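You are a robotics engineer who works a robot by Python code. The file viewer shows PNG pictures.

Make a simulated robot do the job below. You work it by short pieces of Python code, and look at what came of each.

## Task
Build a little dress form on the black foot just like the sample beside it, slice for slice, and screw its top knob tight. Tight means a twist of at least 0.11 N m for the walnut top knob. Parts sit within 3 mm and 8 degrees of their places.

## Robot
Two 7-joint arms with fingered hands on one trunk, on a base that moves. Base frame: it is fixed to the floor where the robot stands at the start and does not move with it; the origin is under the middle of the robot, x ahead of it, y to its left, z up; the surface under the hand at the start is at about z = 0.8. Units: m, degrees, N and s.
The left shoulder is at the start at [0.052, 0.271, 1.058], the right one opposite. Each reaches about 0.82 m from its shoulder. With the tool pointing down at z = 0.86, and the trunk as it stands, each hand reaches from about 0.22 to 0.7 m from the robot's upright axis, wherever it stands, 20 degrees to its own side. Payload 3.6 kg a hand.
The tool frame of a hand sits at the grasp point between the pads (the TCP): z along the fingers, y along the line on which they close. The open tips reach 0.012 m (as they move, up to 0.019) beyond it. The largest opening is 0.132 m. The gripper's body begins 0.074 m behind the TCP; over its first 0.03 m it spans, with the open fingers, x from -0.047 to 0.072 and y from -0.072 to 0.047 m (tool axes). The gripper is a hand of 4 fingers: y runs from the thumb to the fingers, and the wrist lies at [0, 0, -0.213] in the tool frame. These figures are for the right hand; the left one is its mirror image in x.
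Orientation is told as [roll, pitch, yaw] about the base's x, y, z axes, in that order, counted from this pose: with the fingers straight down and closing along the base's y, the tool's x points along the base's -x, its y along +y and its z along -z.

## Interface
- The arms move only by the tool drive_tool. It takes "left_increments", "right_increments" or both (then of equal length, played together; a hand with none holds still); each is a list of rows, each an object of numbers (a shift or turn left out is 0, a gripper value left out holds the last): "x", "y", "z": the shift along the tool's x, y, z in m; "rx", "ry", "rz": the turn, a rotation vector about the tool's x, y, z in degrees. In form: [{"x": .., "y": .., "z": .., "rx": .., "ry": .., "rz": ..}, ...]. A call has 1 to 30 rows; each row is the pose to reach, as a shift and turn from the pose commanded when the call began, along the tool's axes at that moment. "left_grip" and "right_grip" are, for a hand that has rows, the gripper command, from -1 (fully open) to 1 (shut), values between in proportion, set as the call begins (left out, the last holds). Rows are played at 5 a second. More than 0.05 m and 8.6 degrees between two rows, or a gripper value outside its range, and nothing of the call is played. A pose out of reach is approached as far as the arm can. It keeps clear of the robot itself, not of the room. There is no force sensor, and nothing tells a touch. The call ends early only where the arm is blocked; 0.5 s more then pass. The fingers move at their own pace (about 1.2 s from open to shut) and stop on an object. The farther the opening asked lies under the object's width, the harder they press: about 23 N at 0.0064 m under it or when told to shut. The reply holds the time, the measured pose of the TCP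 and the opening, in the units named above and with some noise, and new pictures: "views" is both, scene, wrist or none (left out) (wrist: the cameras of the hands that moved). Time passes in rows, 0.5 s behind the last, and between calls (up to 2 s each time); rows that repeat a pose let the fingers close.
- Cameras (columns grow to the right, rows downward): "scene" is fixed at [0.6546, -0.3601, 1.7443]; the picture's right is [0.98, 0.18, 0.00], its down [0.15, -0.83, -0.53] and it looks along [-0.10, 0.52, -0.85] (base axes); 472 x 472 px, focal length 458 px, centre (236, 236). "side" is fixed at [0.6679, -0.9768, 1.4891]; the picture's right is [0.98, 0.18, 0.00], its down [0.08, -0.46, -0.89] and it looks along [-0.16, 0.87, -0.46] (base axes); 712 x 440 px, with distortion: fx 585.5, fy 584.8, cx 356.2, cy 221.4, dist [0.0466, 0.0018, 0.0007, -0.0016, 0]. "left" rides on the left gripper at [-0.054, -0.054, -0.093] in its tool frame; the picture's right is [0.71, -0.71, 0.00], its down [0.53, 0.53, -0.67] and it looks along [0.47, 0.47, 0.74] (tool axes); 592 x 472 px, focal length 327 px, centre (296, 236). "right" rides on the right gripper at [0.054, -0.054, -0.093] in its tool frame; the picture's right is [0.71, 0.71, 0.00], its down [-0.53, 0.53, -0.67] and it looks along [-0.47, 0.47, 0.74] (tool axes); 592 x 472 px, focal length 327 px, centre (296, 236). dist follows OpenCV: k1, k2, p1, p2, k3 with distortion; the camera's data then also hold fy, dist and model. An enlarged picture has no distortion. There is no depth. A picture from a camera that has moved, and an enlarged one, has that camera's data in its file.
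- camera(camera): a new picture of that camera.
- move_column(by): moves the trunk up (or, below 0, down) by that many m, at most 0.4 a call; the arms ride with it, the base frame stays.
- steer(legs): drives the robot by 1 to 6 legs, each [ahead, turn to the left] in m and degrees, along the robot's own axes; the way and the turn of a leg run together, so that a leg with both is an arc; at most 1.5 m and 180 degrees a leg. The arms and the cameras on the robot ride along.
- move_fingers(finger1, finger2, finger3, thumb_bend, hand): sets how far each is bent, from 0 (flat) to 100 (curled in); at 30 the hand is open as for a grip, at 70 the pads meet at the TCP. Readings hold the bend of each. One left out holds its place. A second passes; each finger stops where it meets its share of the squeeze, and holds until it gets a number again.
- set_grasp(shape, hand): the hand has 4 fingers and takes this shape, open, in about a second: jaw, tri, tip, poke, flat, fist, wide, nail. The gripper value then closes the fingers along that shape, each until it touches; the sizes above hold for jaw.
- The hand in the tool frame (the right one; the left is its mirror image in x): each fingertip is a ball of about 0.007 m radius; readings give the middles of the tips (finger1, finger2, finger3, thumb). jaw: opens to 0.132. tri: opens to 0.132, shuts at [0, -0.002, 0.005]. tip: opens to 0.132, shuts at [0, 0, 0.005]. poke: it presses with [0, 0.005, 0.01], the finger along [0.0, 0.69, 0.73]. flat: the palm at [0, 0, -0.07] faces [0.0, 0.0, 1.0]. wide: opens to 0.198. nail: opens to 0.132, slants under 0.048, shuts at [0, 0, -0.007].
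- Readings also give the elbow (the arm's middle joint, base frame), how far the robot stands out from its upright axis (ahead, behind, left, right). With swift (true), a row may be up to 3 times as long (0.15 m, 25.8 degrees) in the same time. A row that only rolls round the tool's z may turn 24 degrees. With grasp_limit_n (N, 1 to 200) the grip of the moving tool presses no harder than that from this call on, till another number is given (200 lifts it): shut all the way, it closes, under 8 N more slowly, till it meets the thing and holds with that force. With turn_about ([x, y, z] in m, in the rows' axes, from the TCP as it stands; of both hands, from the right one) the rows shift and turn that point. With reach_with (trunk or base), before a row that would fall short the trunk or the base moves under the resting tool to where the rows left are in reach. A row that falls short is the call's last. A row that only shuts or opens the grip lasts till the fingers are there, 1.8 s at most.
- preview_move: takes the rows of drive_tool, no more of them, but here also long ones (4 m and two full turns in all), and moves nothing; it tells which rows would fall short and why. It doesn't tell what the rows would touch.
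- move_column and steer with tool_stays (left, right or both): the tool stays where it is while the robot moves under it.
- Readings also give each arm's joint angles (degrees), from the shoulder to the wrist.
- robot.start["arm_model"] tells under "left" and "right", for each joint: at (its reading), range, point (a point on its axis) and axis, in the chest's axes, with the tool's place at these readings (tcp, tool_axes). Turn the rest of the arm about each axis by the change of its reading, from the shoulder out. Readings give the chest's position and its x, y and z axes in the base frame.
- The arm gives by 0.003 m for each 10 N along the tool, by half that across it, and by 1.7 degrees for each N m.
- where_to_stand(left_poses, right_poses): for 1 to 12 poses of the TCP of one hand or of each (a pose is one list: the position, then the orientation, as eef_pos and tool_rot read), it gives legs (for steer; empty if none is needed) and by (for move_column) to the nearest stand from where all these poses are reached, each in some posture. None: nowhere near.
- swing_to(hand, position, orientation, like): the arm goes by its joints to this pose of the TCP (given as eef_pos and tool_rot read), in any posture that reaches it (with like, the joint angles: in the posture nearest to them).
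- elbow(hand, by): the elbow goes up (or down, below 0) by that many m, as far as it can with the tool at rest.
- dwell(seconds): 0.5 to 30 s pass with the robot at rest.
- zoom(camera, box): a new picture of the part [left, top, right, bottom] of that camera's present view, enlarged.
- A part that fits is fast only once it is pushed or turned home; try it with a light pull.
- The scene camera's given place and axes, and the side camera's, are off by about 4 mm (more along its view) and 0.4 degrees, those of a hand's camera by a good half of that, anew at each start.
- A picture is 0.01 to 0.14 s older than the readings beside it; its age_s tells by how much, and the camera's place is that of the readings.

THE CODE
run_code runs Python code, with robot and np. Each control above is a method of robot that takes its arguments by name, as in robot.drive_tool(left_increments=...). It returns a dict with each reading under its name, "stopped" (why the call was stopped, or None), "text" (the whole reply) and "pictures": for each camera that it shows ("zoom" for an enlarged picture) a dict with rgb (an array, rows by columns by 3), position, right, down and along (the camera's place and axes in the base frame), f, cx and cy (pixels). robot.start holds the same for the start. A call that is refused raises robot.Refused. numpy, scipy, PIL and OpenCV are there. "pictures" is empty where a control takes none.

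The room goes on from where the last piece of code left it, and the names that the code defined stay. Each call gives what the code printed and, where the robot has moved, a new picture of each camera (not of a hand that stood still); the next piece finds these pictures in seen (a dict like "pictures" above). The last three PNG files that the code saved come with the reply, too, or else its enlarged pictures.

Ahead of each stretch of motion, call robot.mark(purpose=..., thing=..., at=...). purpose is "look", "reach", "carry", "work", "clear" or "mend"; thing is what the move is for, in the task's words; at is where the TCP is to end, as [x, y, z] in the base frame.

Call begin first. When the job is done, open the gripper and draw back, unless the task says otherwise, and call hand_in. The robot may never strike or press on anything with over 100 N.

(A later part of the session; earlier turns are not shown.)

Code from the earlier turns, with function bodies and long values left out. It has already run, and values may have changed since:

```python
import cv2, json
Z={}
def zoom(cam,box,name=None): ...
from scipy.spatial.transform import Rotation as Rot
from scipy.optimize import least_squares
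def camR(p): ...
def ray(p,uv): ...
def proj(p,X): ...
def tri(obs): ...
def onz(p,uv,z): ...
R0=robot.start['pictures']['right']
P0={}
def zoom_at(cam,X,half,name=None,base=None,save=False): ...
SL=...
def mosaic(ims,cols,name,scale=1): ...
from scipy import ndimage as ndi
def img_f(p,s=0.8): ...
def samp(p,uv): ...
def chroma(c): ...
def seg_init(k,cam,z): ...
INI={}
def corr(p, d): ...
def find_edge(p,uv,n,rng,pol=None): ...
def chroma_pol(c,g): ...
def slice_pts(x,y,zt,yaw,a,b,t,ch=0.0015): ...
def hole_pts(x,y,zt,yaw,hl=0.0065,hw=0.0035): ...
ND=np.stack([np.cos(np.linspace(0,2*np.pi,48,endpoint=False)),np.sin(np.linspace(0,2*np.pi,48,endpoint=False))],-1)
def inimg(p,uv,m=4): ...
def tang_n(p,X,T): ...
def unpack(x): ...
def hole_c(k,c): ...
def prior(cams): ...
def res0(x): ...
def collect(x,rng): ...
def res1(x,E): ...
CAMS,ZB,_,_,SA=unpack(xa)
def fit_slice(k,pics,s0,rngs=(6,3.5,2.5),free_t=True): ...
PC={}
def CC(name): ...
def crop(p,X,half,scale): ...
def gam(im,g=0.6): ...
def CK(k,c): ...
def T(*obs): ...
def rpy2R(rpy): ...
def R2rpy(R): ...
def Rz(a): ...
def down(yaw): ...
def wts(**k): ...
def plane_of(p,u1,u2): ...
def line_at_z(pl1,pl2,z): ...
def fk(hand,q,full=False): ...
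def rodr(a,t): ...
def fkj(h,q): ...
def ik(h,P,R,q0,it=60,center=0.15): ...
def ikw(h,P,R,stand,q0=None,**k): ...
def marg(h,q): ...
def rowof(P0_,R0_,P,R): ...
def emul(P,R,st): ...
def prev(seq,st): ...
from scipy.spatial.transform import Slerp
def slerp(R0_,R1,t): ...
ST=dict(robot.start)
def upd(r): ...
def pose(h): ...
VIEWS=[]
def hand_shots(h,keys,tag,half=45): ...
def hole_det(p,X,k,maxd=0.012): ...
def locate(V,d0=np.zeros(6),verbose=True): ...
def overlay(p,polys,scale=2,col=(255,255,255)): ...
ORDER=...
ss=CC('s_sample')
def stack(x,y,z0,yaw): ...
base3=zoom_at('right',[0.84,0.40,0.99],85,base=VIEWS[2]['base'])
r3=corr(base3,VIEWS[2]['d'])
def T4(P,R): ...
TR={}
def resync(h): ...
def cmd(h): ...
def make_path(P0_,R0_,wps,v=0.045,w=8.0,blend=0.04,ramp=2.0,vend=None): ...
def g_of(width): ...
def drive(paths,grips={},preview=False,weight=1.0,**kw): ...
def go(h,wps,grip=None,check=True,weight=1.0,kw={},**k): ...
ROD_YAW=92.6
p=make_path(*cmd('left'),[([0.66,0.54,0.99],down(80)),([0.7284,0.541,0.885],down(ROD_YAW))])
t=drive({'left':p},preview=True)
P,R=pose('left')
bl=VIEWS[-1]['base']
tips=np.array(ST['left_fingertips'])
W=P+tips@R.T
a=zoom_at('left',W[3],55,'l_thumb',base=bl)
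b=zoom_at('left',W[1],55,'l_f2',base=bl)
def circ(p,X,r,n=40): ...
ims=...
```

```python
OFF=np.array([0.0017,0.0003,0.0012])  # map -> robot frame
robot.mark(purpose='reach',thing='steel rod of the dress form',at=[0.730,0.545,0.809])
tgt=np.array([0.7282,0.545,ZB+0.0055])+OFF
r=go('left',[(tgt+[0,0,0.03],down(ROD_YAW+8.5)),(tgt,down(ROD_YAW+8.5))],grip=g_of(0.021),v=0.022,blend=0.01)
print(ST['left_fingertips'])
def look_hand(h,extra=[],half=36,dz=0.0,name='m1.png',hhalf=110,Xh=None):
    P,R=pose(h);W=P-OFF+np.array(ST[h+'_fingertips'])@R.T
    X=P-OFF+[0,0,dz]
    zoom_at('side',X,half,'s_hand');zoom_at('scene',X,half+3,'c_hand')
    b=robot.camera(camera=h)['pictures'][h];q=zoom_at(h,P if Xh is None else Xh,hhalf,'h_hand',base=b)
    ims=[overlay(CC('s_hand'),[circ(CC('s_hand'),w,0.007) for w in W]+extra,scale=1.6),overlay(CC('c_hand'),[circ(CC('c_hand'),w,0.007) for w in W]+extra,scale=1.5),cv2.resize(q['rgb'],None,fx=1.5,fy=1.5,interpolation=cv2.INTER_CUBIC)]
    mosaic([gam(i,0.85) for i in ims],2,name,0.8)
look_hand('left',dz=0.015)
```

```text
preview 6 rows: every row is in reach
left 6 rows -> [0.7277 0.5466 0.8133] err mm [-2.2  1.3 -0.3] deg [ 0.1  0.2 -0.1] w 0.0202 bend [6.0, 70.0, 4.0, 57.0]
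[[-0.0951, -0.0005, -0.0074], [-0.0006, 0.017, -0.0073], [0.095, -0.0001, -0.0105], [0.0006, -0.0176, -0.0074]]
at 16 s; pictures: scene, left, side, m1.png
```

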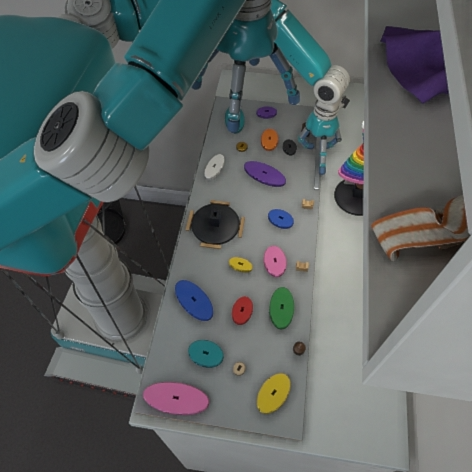

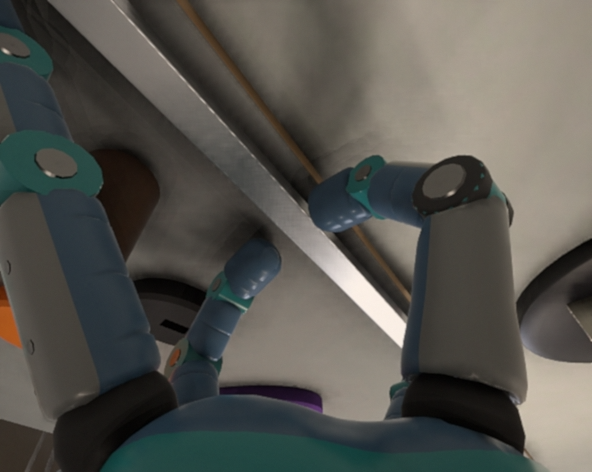

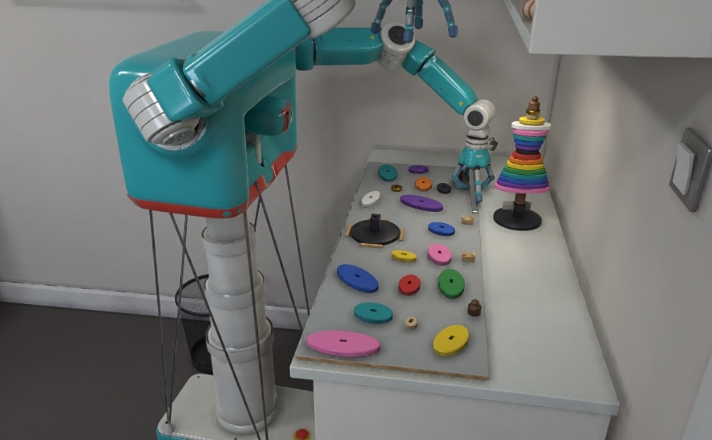

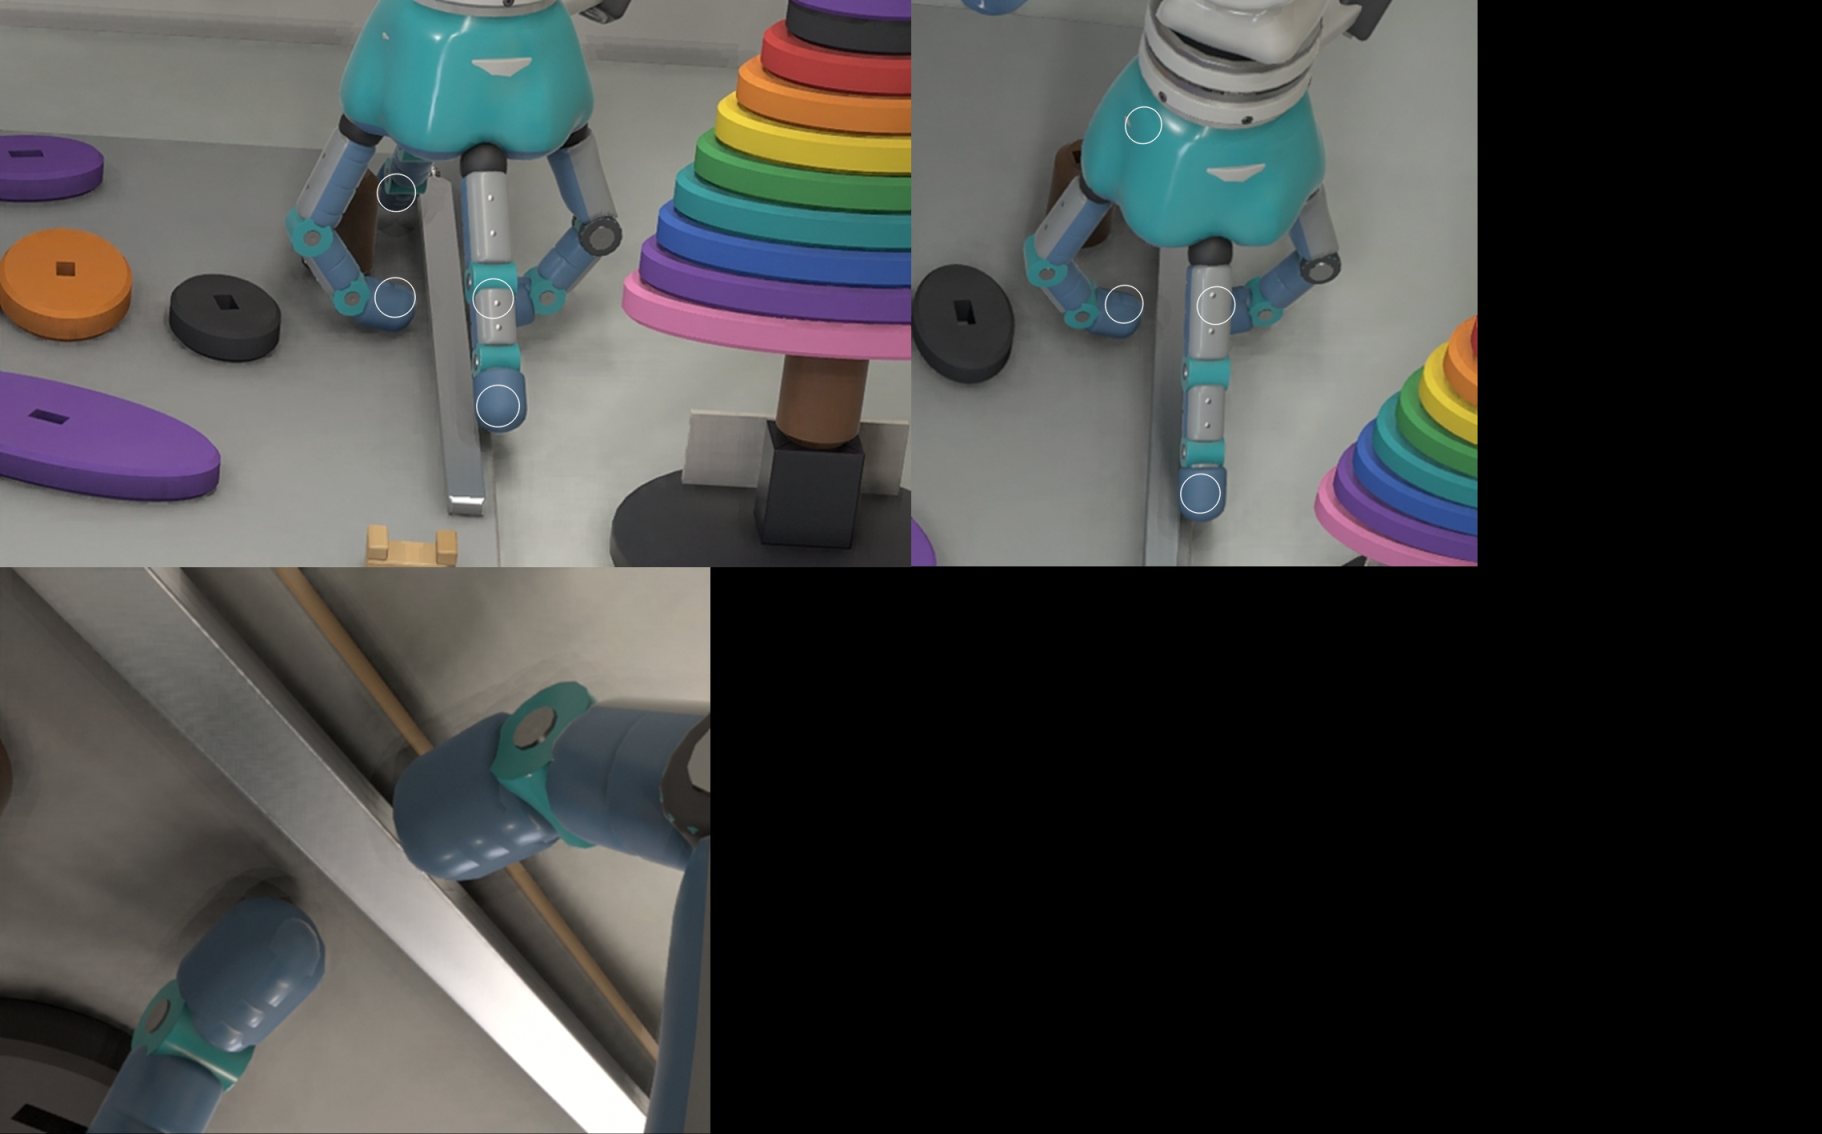

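```python
robot.mark(purpose='reach',thing='steel rod of the dress form',at=[0.729,0.546,0.810])
P,R=cmd('left');print(P)
r=drive({'left':[(P-[0,0,0.002],R),(P-[0,0,0.0035],R)]},weight=0.3);print(ST['left_fingertips'])
P,R=cmd('left')
r=drive({'left':[(P,R)]},{'left':1.0},weight=0.0,grasp_limit_n=5);print(r['text'])
look_hand('left',dz=0.015)
```

```text
[0.7286 0.546  0.8134]
left 2 rows -> [0.7271 0.5454 0.8101] err mm [-1.5 -0.6  0.2] deg [ 0.1  0.  -0.1] w 0.0202 bend [6.0, 70.0, 6.0, 57.0]
[[-0.0951, -0.0005, -0.0074], [-0.0006, 0.017, -0.0073], [0.0936, -0.0004, -0.0079], [0.0006, -0.0176, -0.0074]]
left 1 rows -> [0.7278 0.5464 0.8115] err mm [-0.5  0.5  1.5] deg [ 0.2  0.1 -0.1] w 0.0093 bend [13.0, 73.0, 12.0, 61.0]
time_s: 18.3
left_eef_pos: [0.7278, 0.5464, 0.8115]
left_tool_rot: [0.1, -0.2, 101.0]
left_grip_width: 0.0093
left_shape: nail
left_bend: [13.0, 73.0, 12.0, 61.0]
left_fingertips: [[-0.0879, 0.0002, -0.003], [-0.0001, 0.0117, -0.0066], [0.0901, 0.0009, -0.0044], [-0.0004, -0.0108, -0.0066]]
left_joint angles: [82.1, 51.2, -113.9, 60.9, -63.4, 54.8, 30.3]
left_elbow: [0.4885, 0.601, 1.181]
right_eef_pos: [0.5746, 0.1745, 1.2974]
right_tool_rot: [0.1, 0.3, -2.4]
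right_grip_width: 0.1318
right_shape: jaw
right_bend: [30.0, 30.0, 30.0, 30.0]
right_fingertips: [[0.0723, 0.0003, 0.0052], [-0.0002, 0.0719, 0.0039], [-0.0713, -0.0001, 0.0048], [-0.0006, -0.0731, 0.0041]]
right_joint angles: [125.2, 20.7, -64.0, 51.6, 113.9, -115.5, -23.0]
right_elbow: [0.4371, -0.0436, 1.3787]
left joints allow a turn about the tool's z of: [200.0, -150.0]
trunk travel left (down, up): [-0.45, 0.226]
robot x, y, heading: [0.1554, 0.1797, -2.5]
stands out: [0.617, 0.26, 0.513, 0.344]
chest position: [0.1619, 0.1781, 1.1707]
chest axes: [[0.9987, -0.0452, -0.0219], [0.0452, 0.999, 0.0], [0.0219, -0.001, 0.9998]]
at 18 s; pictures: scene, left, side, m1.png
```

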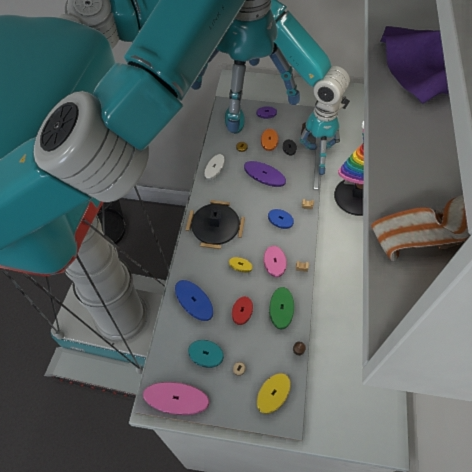

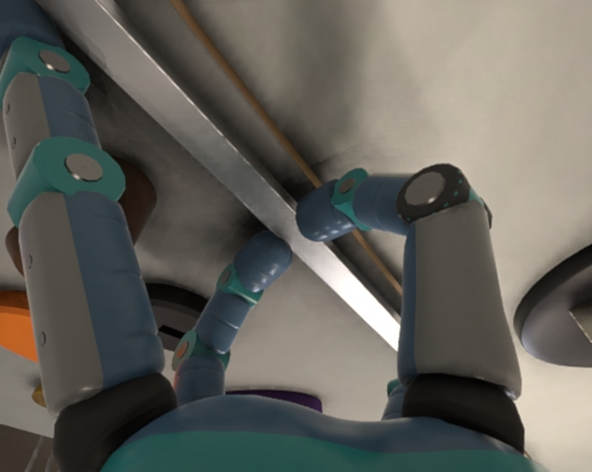

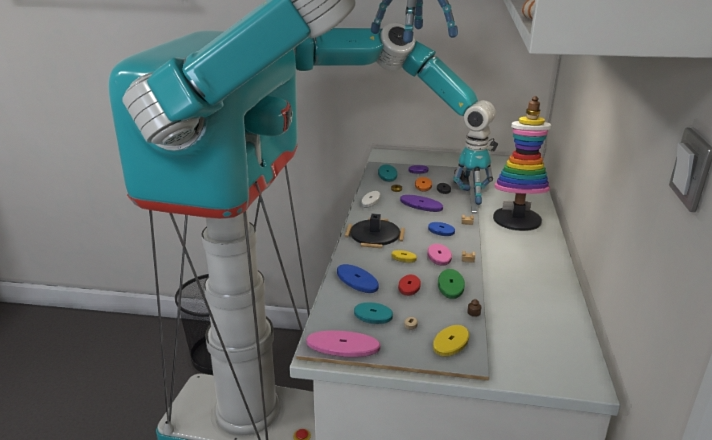

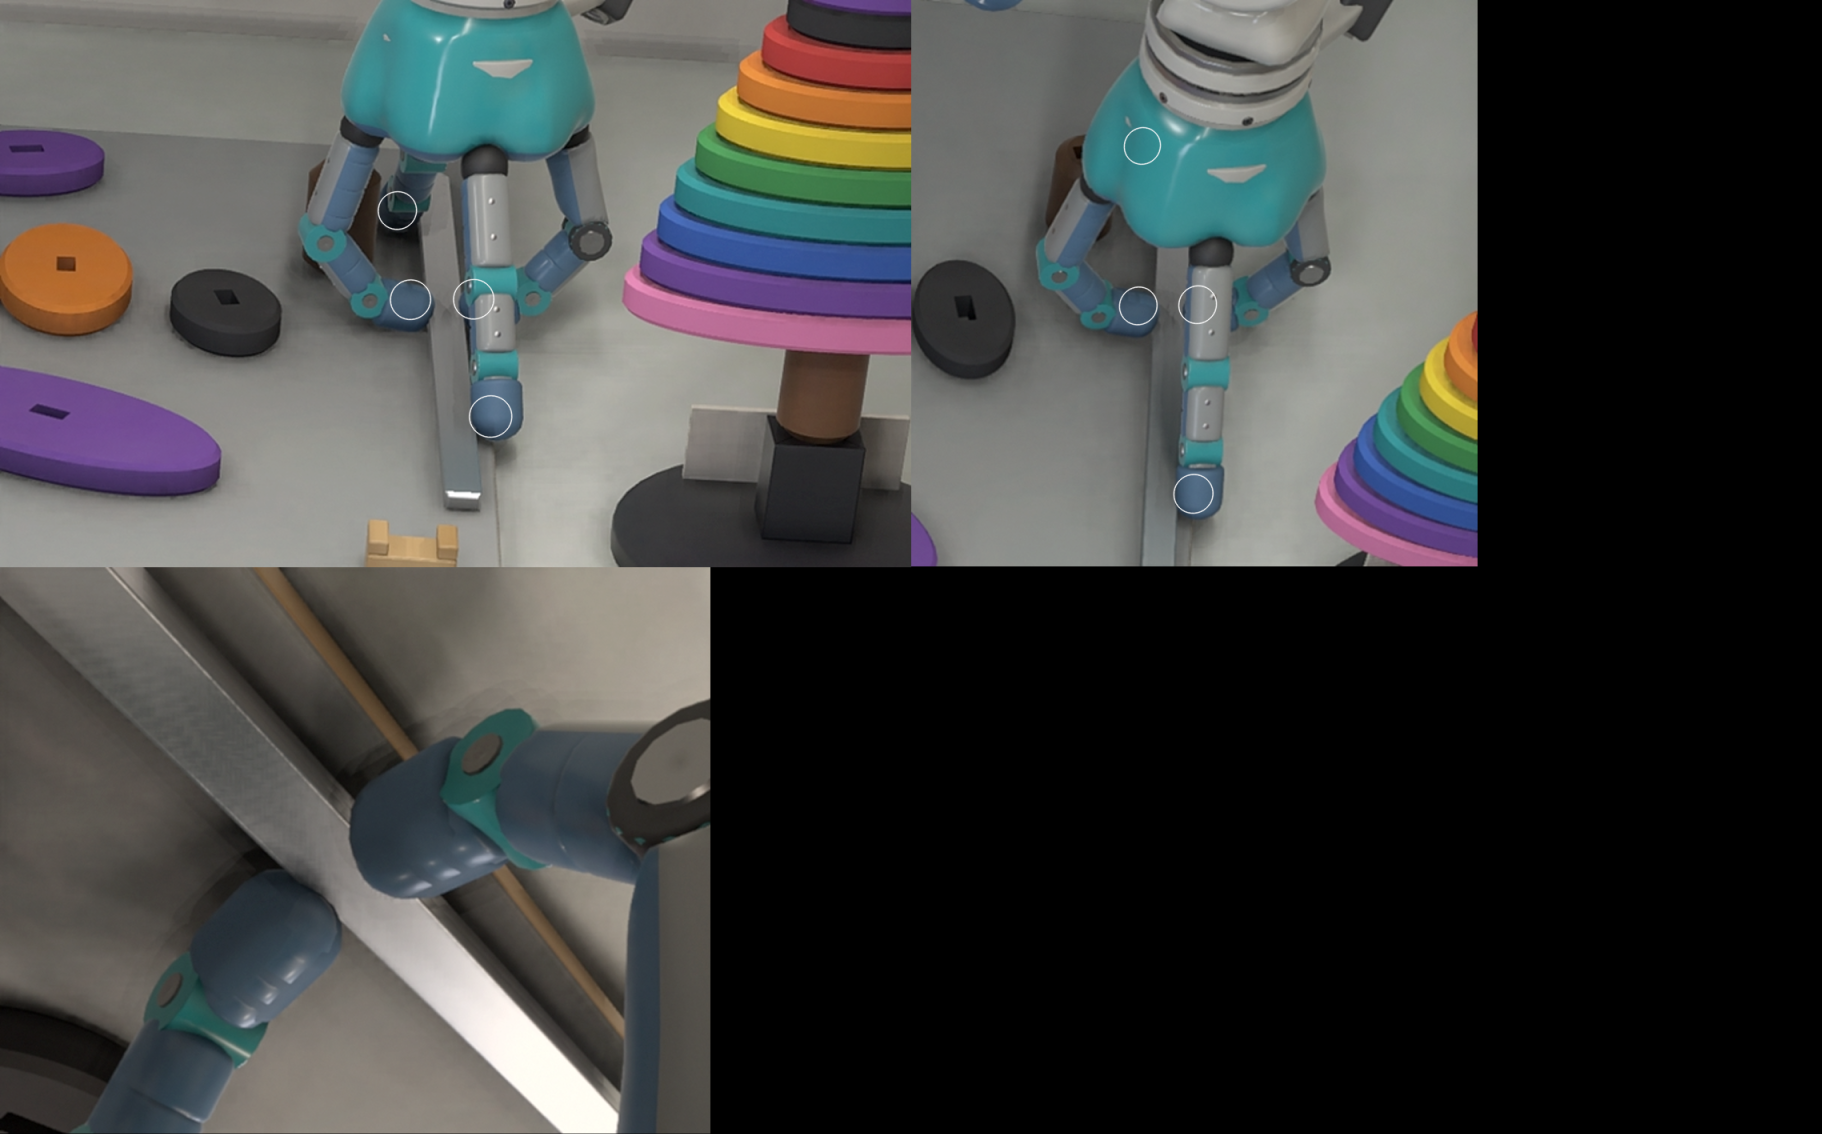

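```python
P,R=pose('left');b=robot.camera(camera='left')['pictures']['left']
q=zoom_at('left',P,40,'h1',base=b)
zoom_at('side',P-OFF,36,'s_hand');zoom_at('side',P0['rod_end'],36,'s_e');zoom_at('scene',P-OFF,39,'c_hand')
br=robot.camera(camera='right')['pictures']['right'];zoom_at('right',P,39,'r_hand',base=br)
mosaic([gam(cv2.resize(q['rgb'],None,fx=1.4,fy=1.4,interpolation=cv2.INTER_CUBIC),0.7),gam(crop(CC('s_hand'),P-OFF,70,5)['rgb'],0.7),gam(crop(CC('c_hand'),P-OFF,70,5)['rgb'],0.7),gam(crop(Z['r_hand'],P,100,3.5)['rgb'],0.7)],2,'m1.png')
```

```text
at 18 s; pictures: m1.png
```

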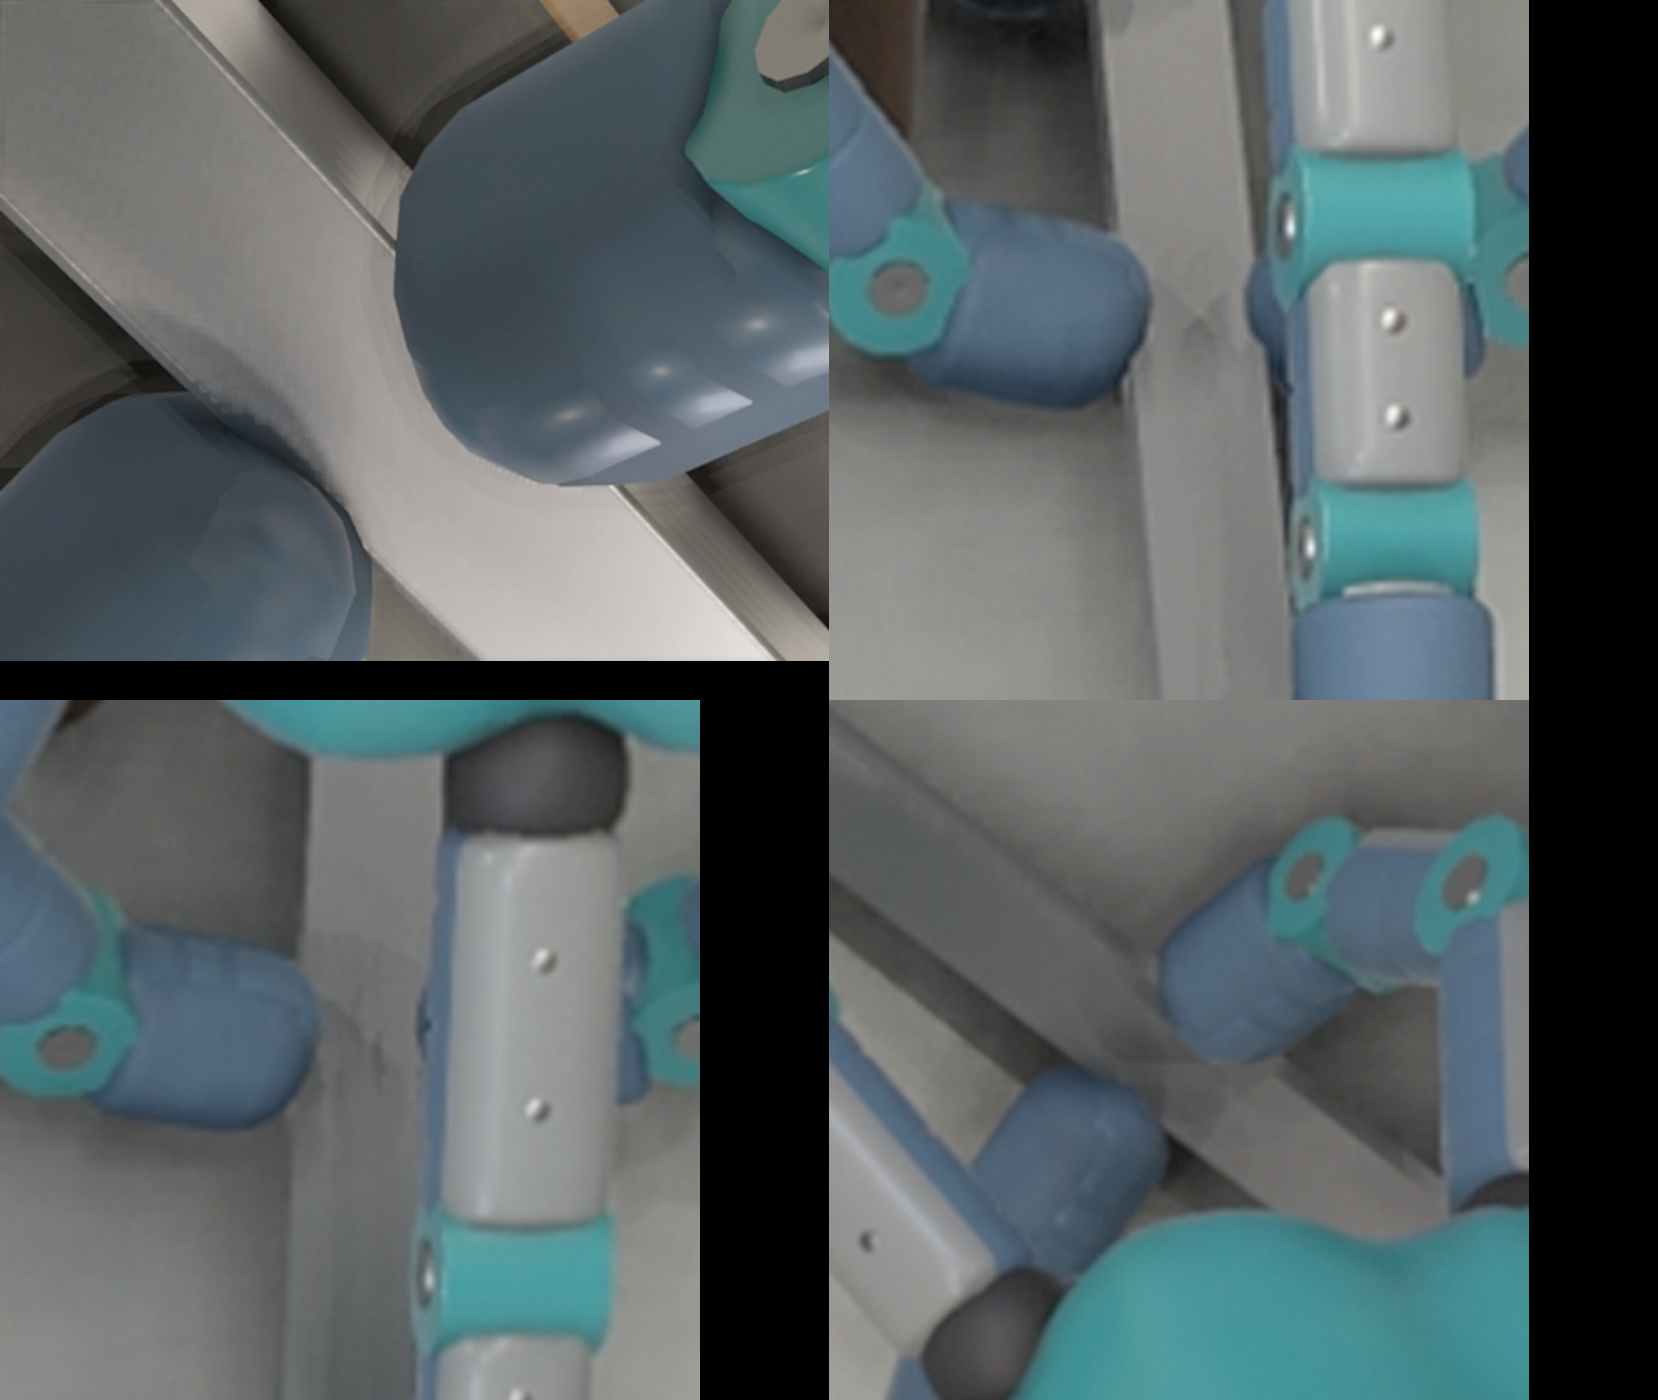

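```python
zoom_at('scene',P0['rod_end'],39,'c_e');zoom_at('side',P0['rod_tip'],36,'s_t')
Xe=np.array([0.7348,0.401,0.811]);Xt=np.array([0.7222,0.674,0.812])
ims=[gam(crop(CC(n),X,30,8)['rgb'],0.9) for n,X in(('s_rodend',Xe),('c_rodend',Xe),('s_rodtip',Xt),('s_e',Xe),('c_e',Xe),('s_t',Xt))]
mosaic(ims,3,'m1.png')
```

```text
at 18 s; pictures: m1.png
```

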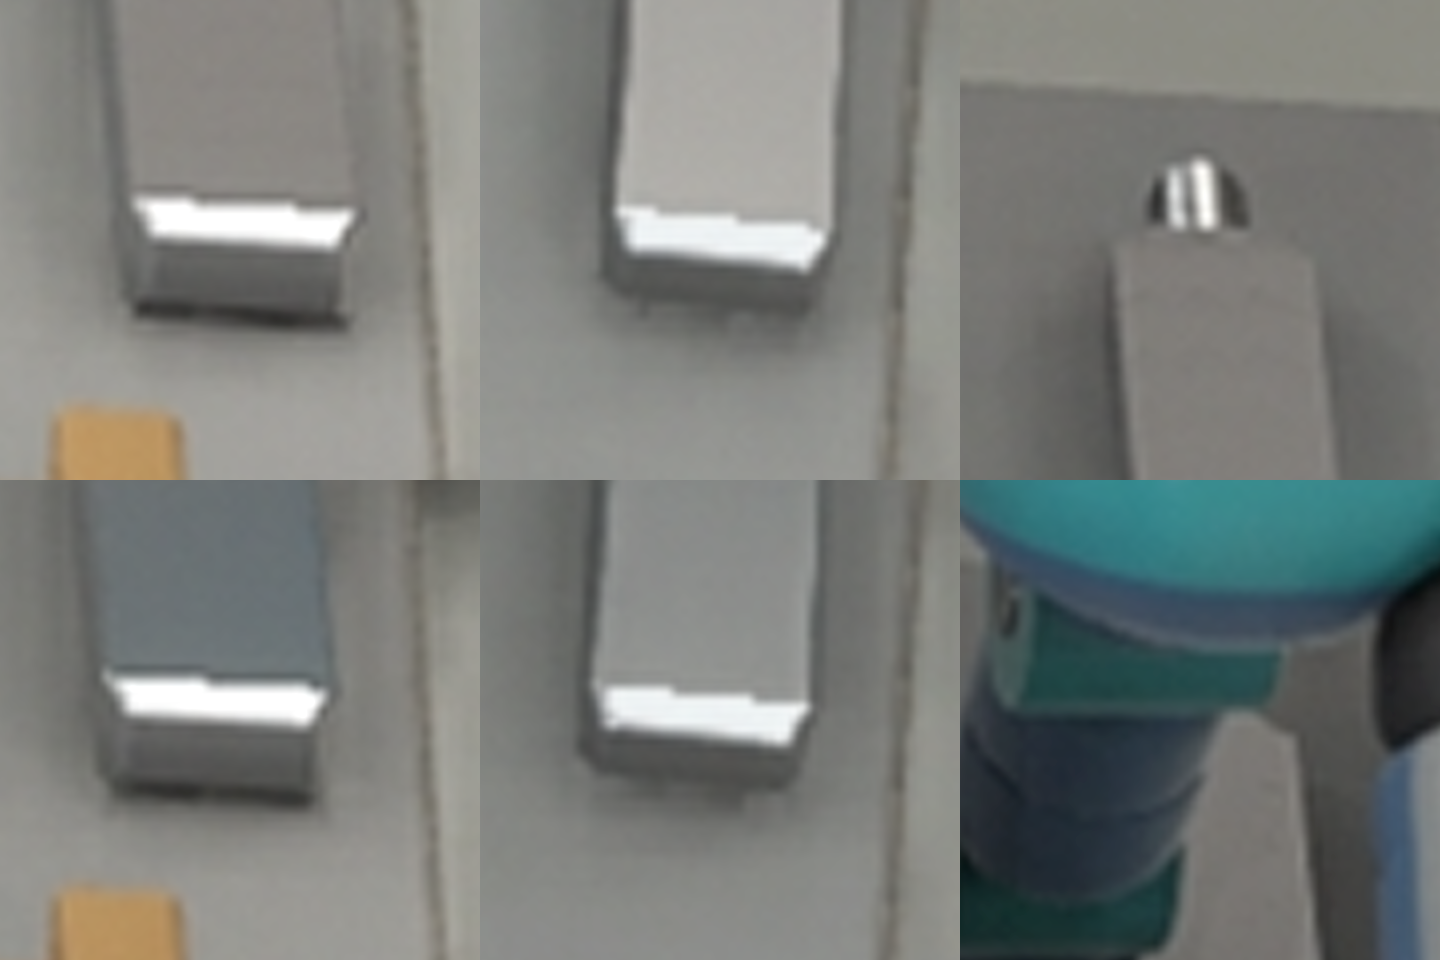

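```python
robot.mark(purpose='mend',thing='steel rod of the dress form',at=[0.728,0.544,0.807])
P,R=cmd('left')
r=drive({'left':[(P,R),(P+[0,-0.002,-0.001],R),(P+[0,-0.004,-0.0025],R),(P+[0,-0.004,-0.004],R)]},{'left':g_of(0.018)},weight=0.0,grasp_limit_n=200);print(ST['left_fingertips'],ST['left_joint angles'])
P,R=pose('left');b=robot.camera(camera='left')['pictures']['left']
q=zoom_at('left',P,55,'h1',base=b)
zoom_at('side',P-OFF,36,'s_hand');zoom_at('scene',P-OFF,39,'c_hand');br=robot.camera(camera='right')['pictures']['right'];zoom_at('right',P,39,'r_hand',base=br)
mosaic([gam(cv2.resize(q['rgb'],None,fx=1.4,fy=1.4,interpolation=cv2.INTER_CUBIC),0.7),gam(crop(CC('s_hand'),P-OFF,70,5)['rgb'],0.7),gam(crop(CC('c_hand'),P-OFF,70,5)['rgb'],0.7),gam(crop(Z['r_hand'],P,100,3.5)['rgb'],0.7)],2,'m1.png')
```

```text
left 4 rows -> [0.7282 0.5417 0.8083] err mm [-0.1 -0.2  2.3] deg [ 0.1 -0.2  0.2] w 0.0175 bend [10.0, 71.0, 10.0, 58.0]
[[-0.0903, -0.0005, -0.0048], [0.0003, 0.0138, -0.0075], [0.0912, -0.0006, -0.0045], [-0.0003, -0.0154, -0.0071]] [82.0, 50.6, -113.8, 60.5, -63.5, 54.6, 30.9]
at 20 s; pictures: scene, left, side, m1.png
```

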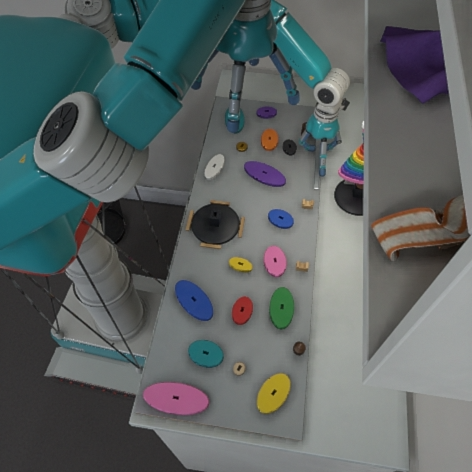

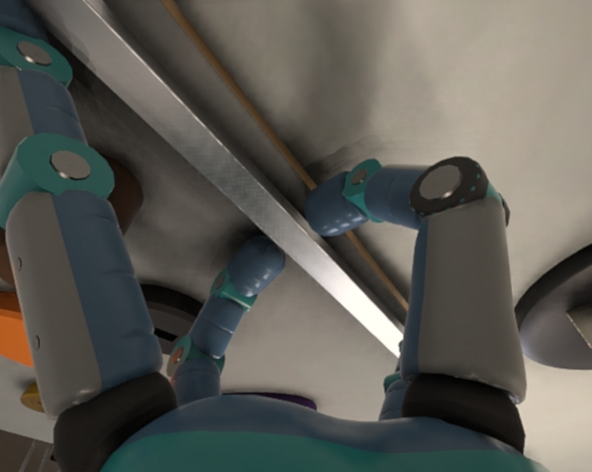

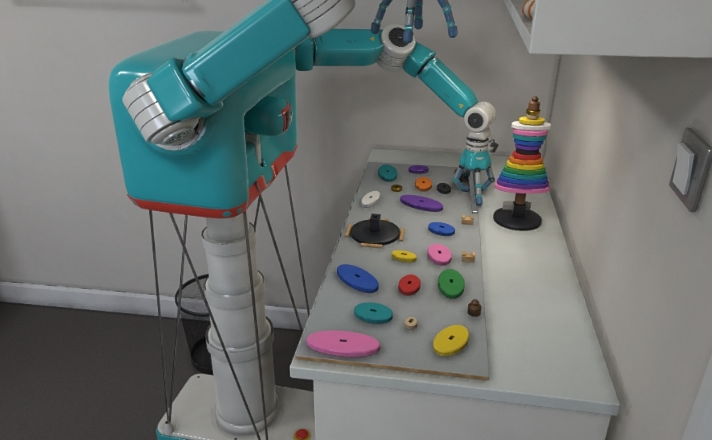

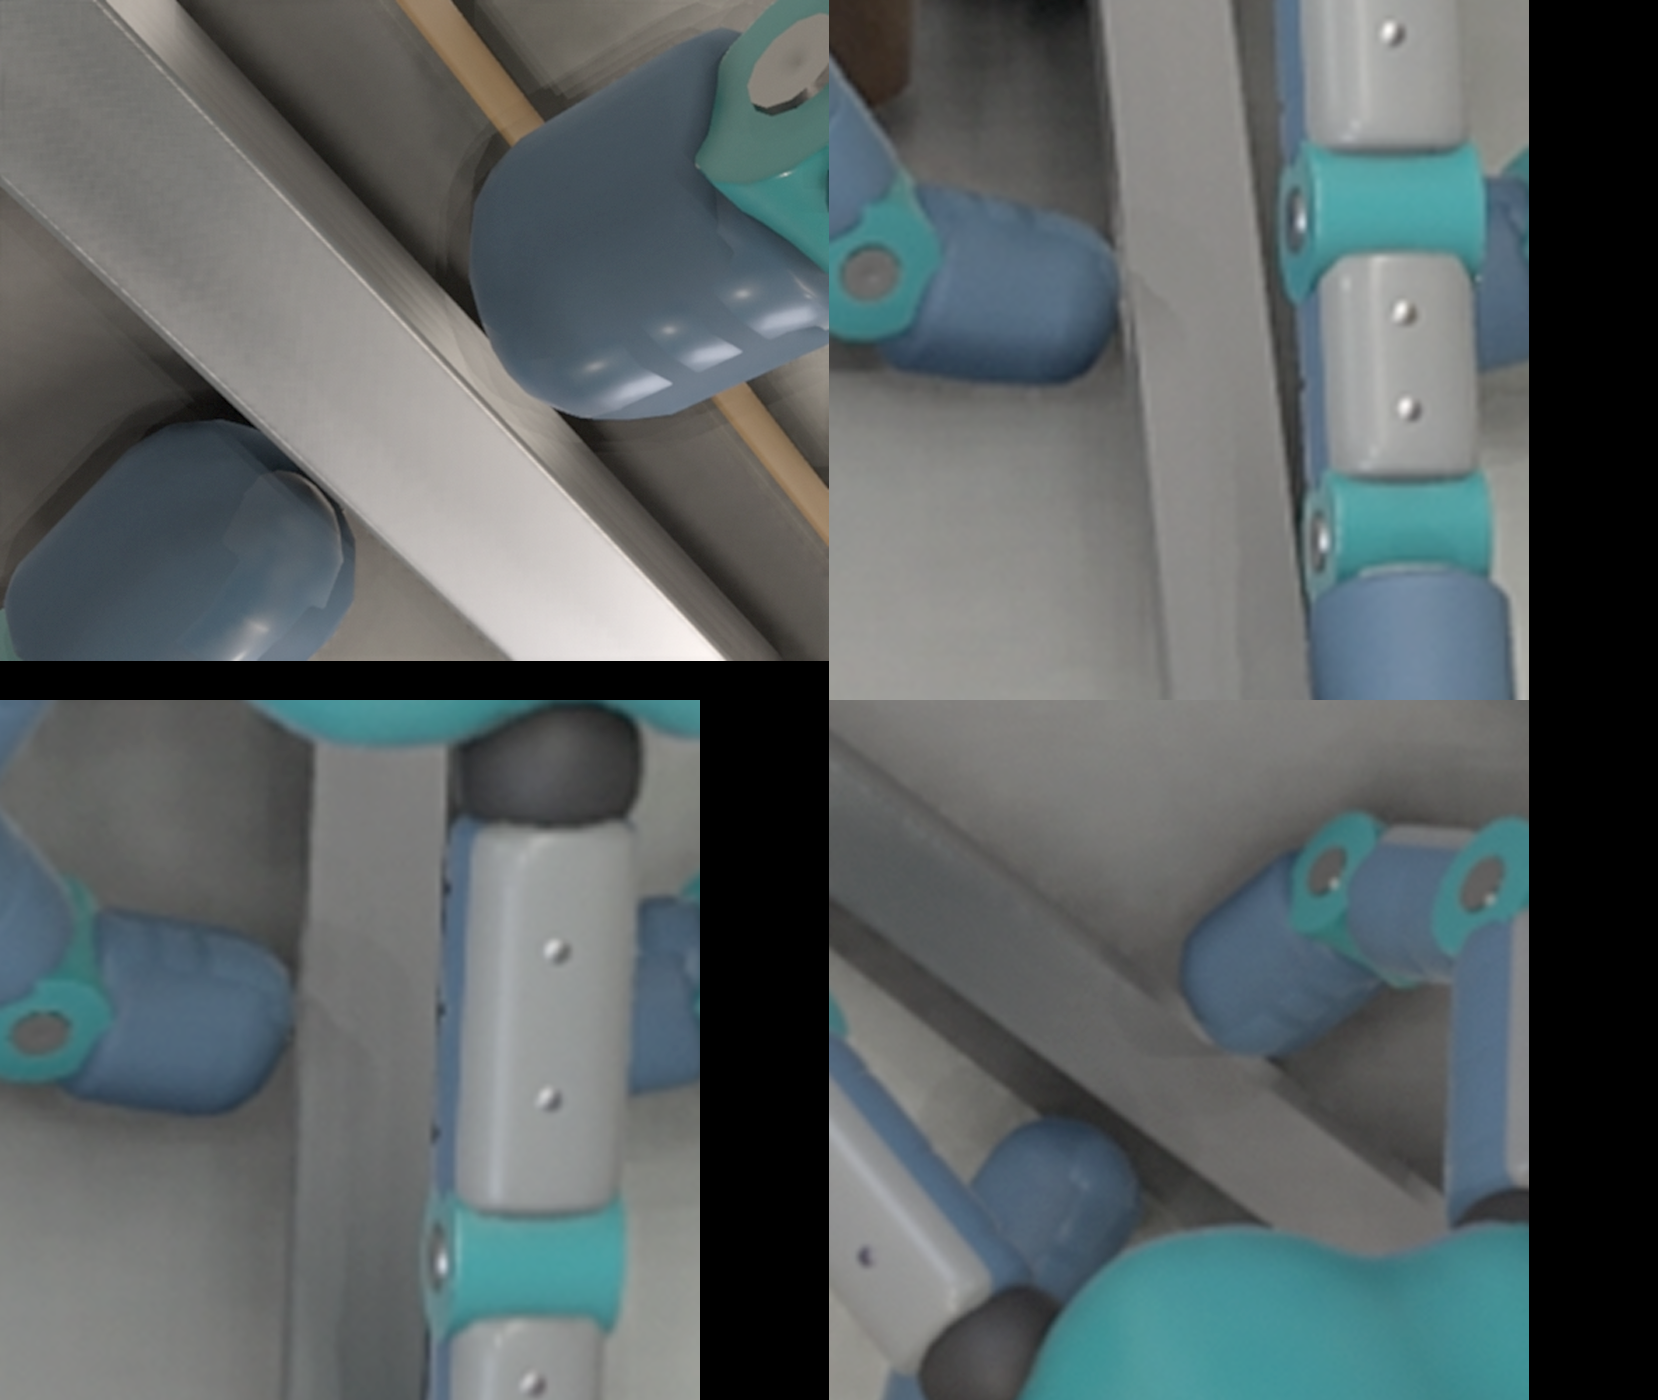

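```python
robot.mark(purpose='reach',thing='steel rod of the dress form',at=[0.728,0.542,0.807])
P,R=cmd('left')
r=drive({'left':[(P+[0,0,-0.0025],R)]},weight=0.0);print(ST['left_fingertips'])
P,R=cmd('left')
r=drive({'left':[(P,R)]},{'left':1.0},weight=0.0,grasp_limit_n=12);print(ST['left_fingertips'])
def pinch_look():
    P,R=pose('left');b=robot.camera(camera='left')['pictures']['left']
    q=zoom_at('left',P,55,'h1',base=b)
    zoom_at('side',P-OFF,36,'s_hand');zoom_at('scene',P-OFF,39,'c_hand');br=robot.camera(camera='right')['pictures']['right'];zoom_at('right',P,39,'r_hand',base=br)
    mosaic([gam(cv2.resize(q['rgb'],None,fx=1.4,fy=1.4,interpolation=cv2.INTER_CUBIC),0.7),gam(crop(CC('s_hand'),P-OFF,140,2.5)['rgb'],0.7),gam(crop(CC('c_hand'),P-OFF,70,5)['rgb'],0.7),gam(crop(Z['r_hand'],P,100,3.5)['rgb'],0.7)],2,'m1.png')
pinch_look()
```

```text
left 1 rows -> [0.7297 0.5428 0.8089] err mm [1.4 0.9 5.4] deg [-0.1 -0.3  0.3] w 0.0188 bend [10.0, 71.0, 10.0, 58.0]
[[-0.0926, 0.0, -0.0063], [0.0, 0.0152, -0.0074], [0.0912, -0.0006, -0.0045], [0.0003, -0.0151, -0.0074]]
left 1 rows -> [0.7301 0.5424 0.8091] err mm [1.8 0.5 5.6] deg [ 0.  -0.3  0. ] w 0.0106 bend [6.0, 73.0, 5.0, 61.0]
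[[-0.0957, -0.0003, -0.0092], [0.0002, 0.0097, -0.0077], [0.0954, 0.0, -0.0093], [-0.0004, -0.0103, -0.0076]]
at 22 s; pictures: scene, left, side, m1.png
```

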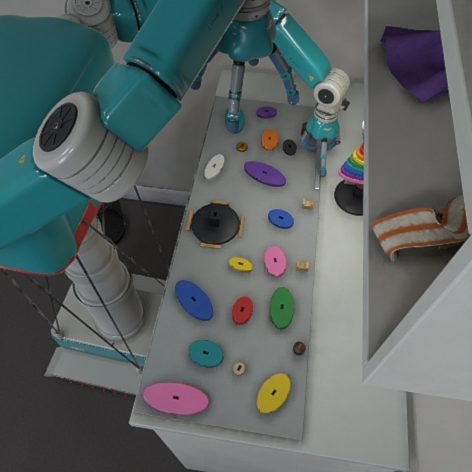

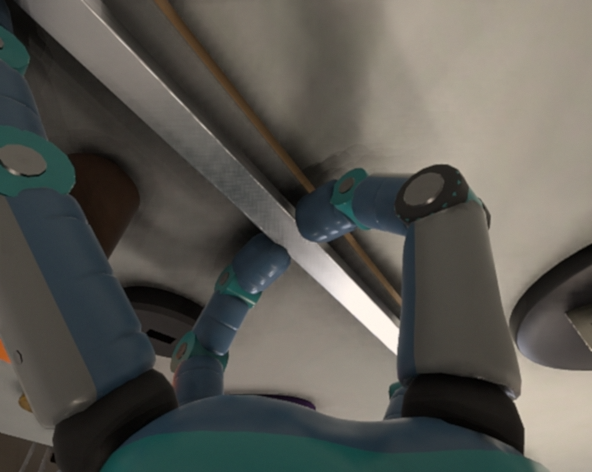

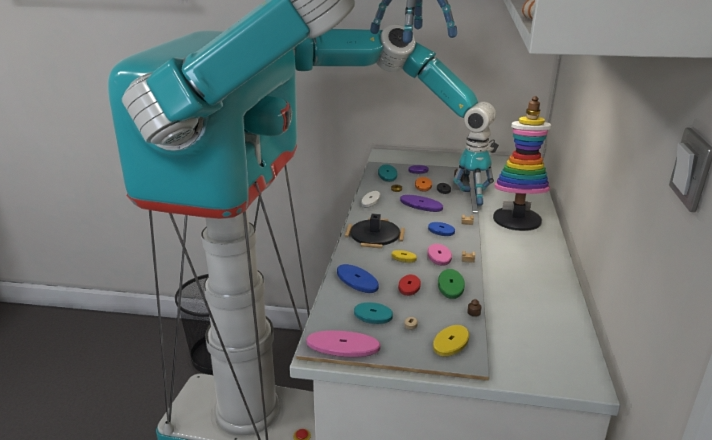

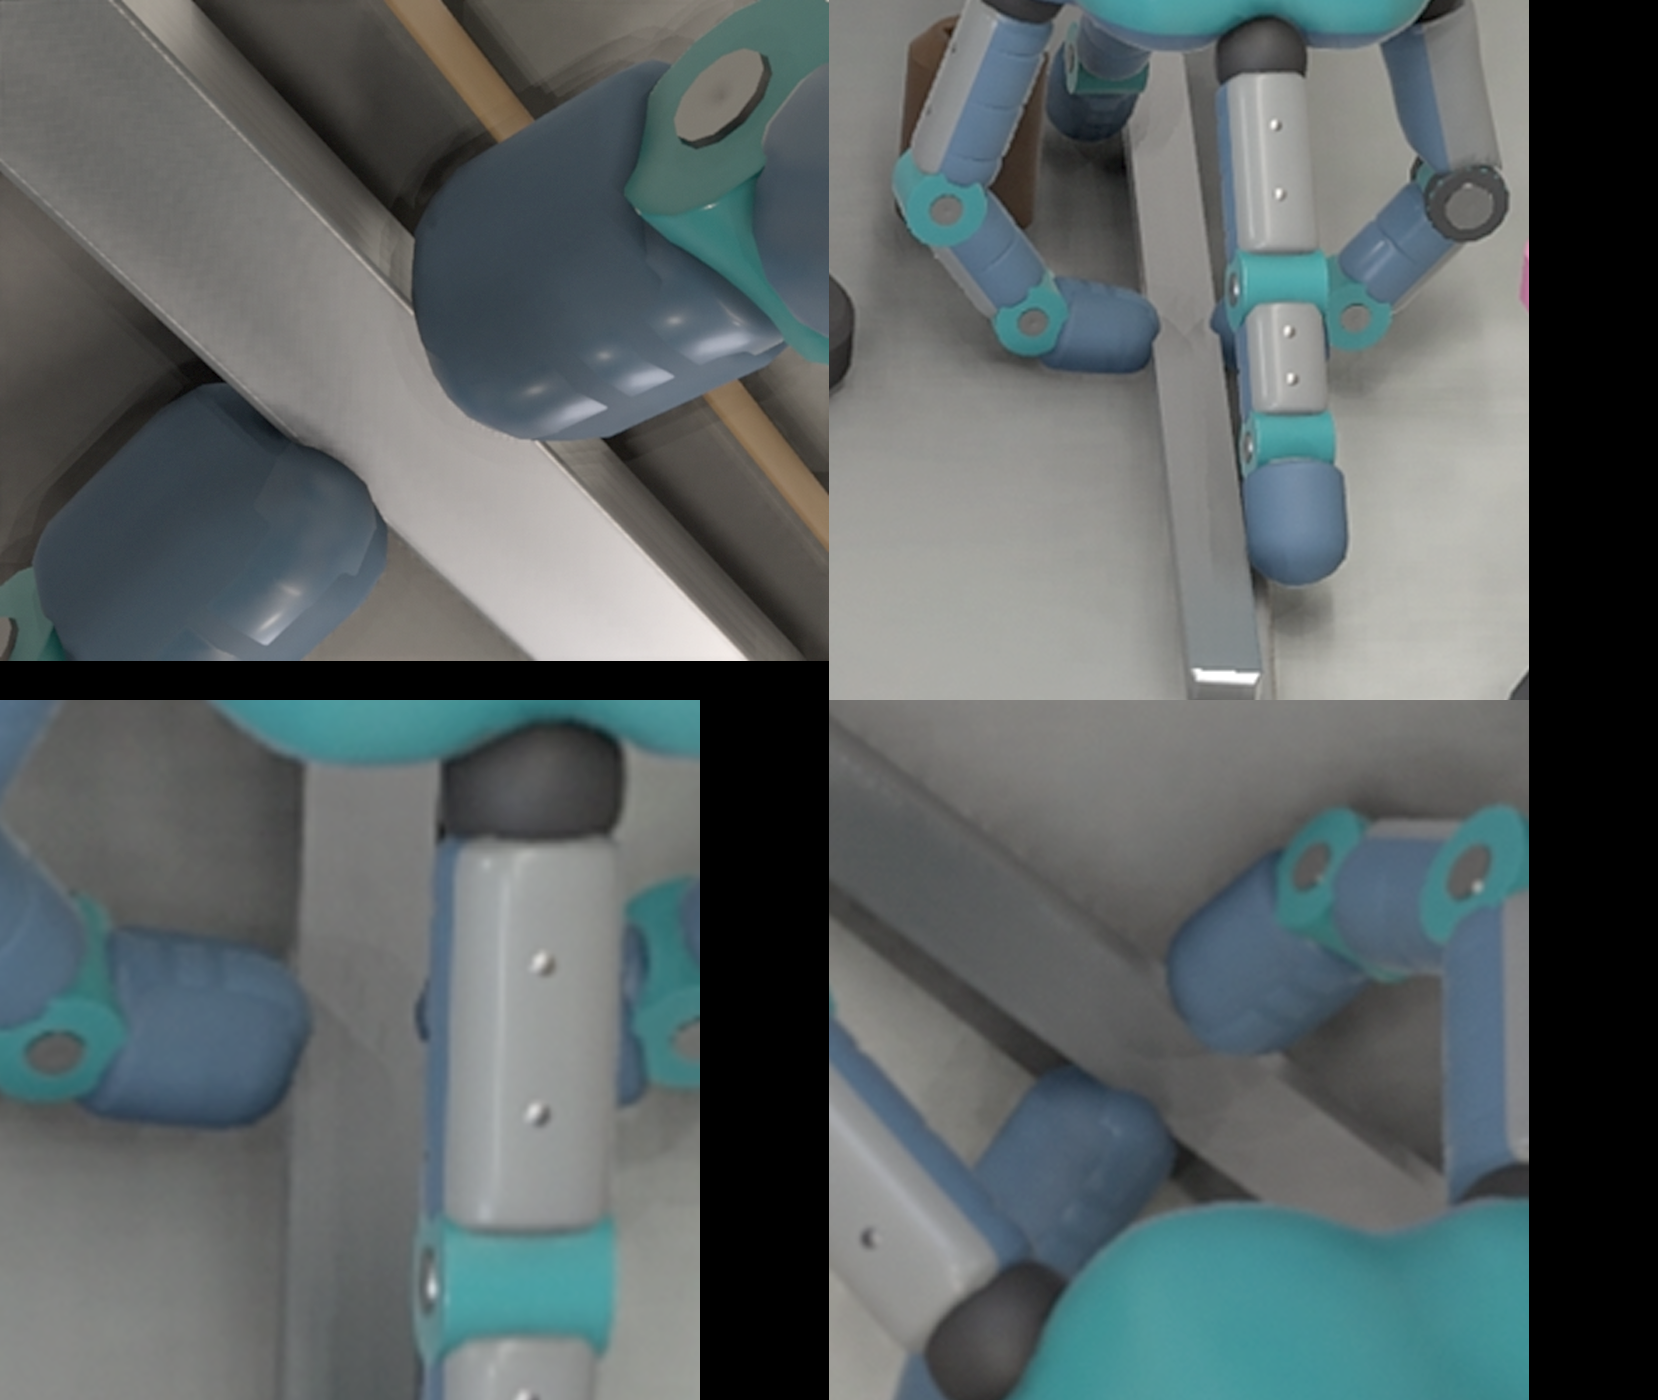

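```python
robot.mark(purpose='carry',thing='steel rod of the dress form',at=[0.729,0.542,0.83])
P,R=cmd('left')
r=drive({'left':[(P+[0.0005,0,z],R) for z in(0.004,0.009,0.016,0.024)]},weight=1.0);print(ST['left_fingertips'])
pinch_look()
```

```text
left 4 rows -> [0.7277 0.5438 0.8271] err mm [-1.1  1.9 -0.4] deg [ 0.1 -0.1 -0.2] w 0.0096 bend [23.0, 73.0, 21.0, 61.0]
[[-0.0801, 0.0002, 0.0012], [0.0002, 0.0097, -0.0077], [0.0816, -0.0002, 0.0009], [-0.0004, -0.0103, -0.0076]]
at 23 s; pictures: scene, left, side, m1.png
```

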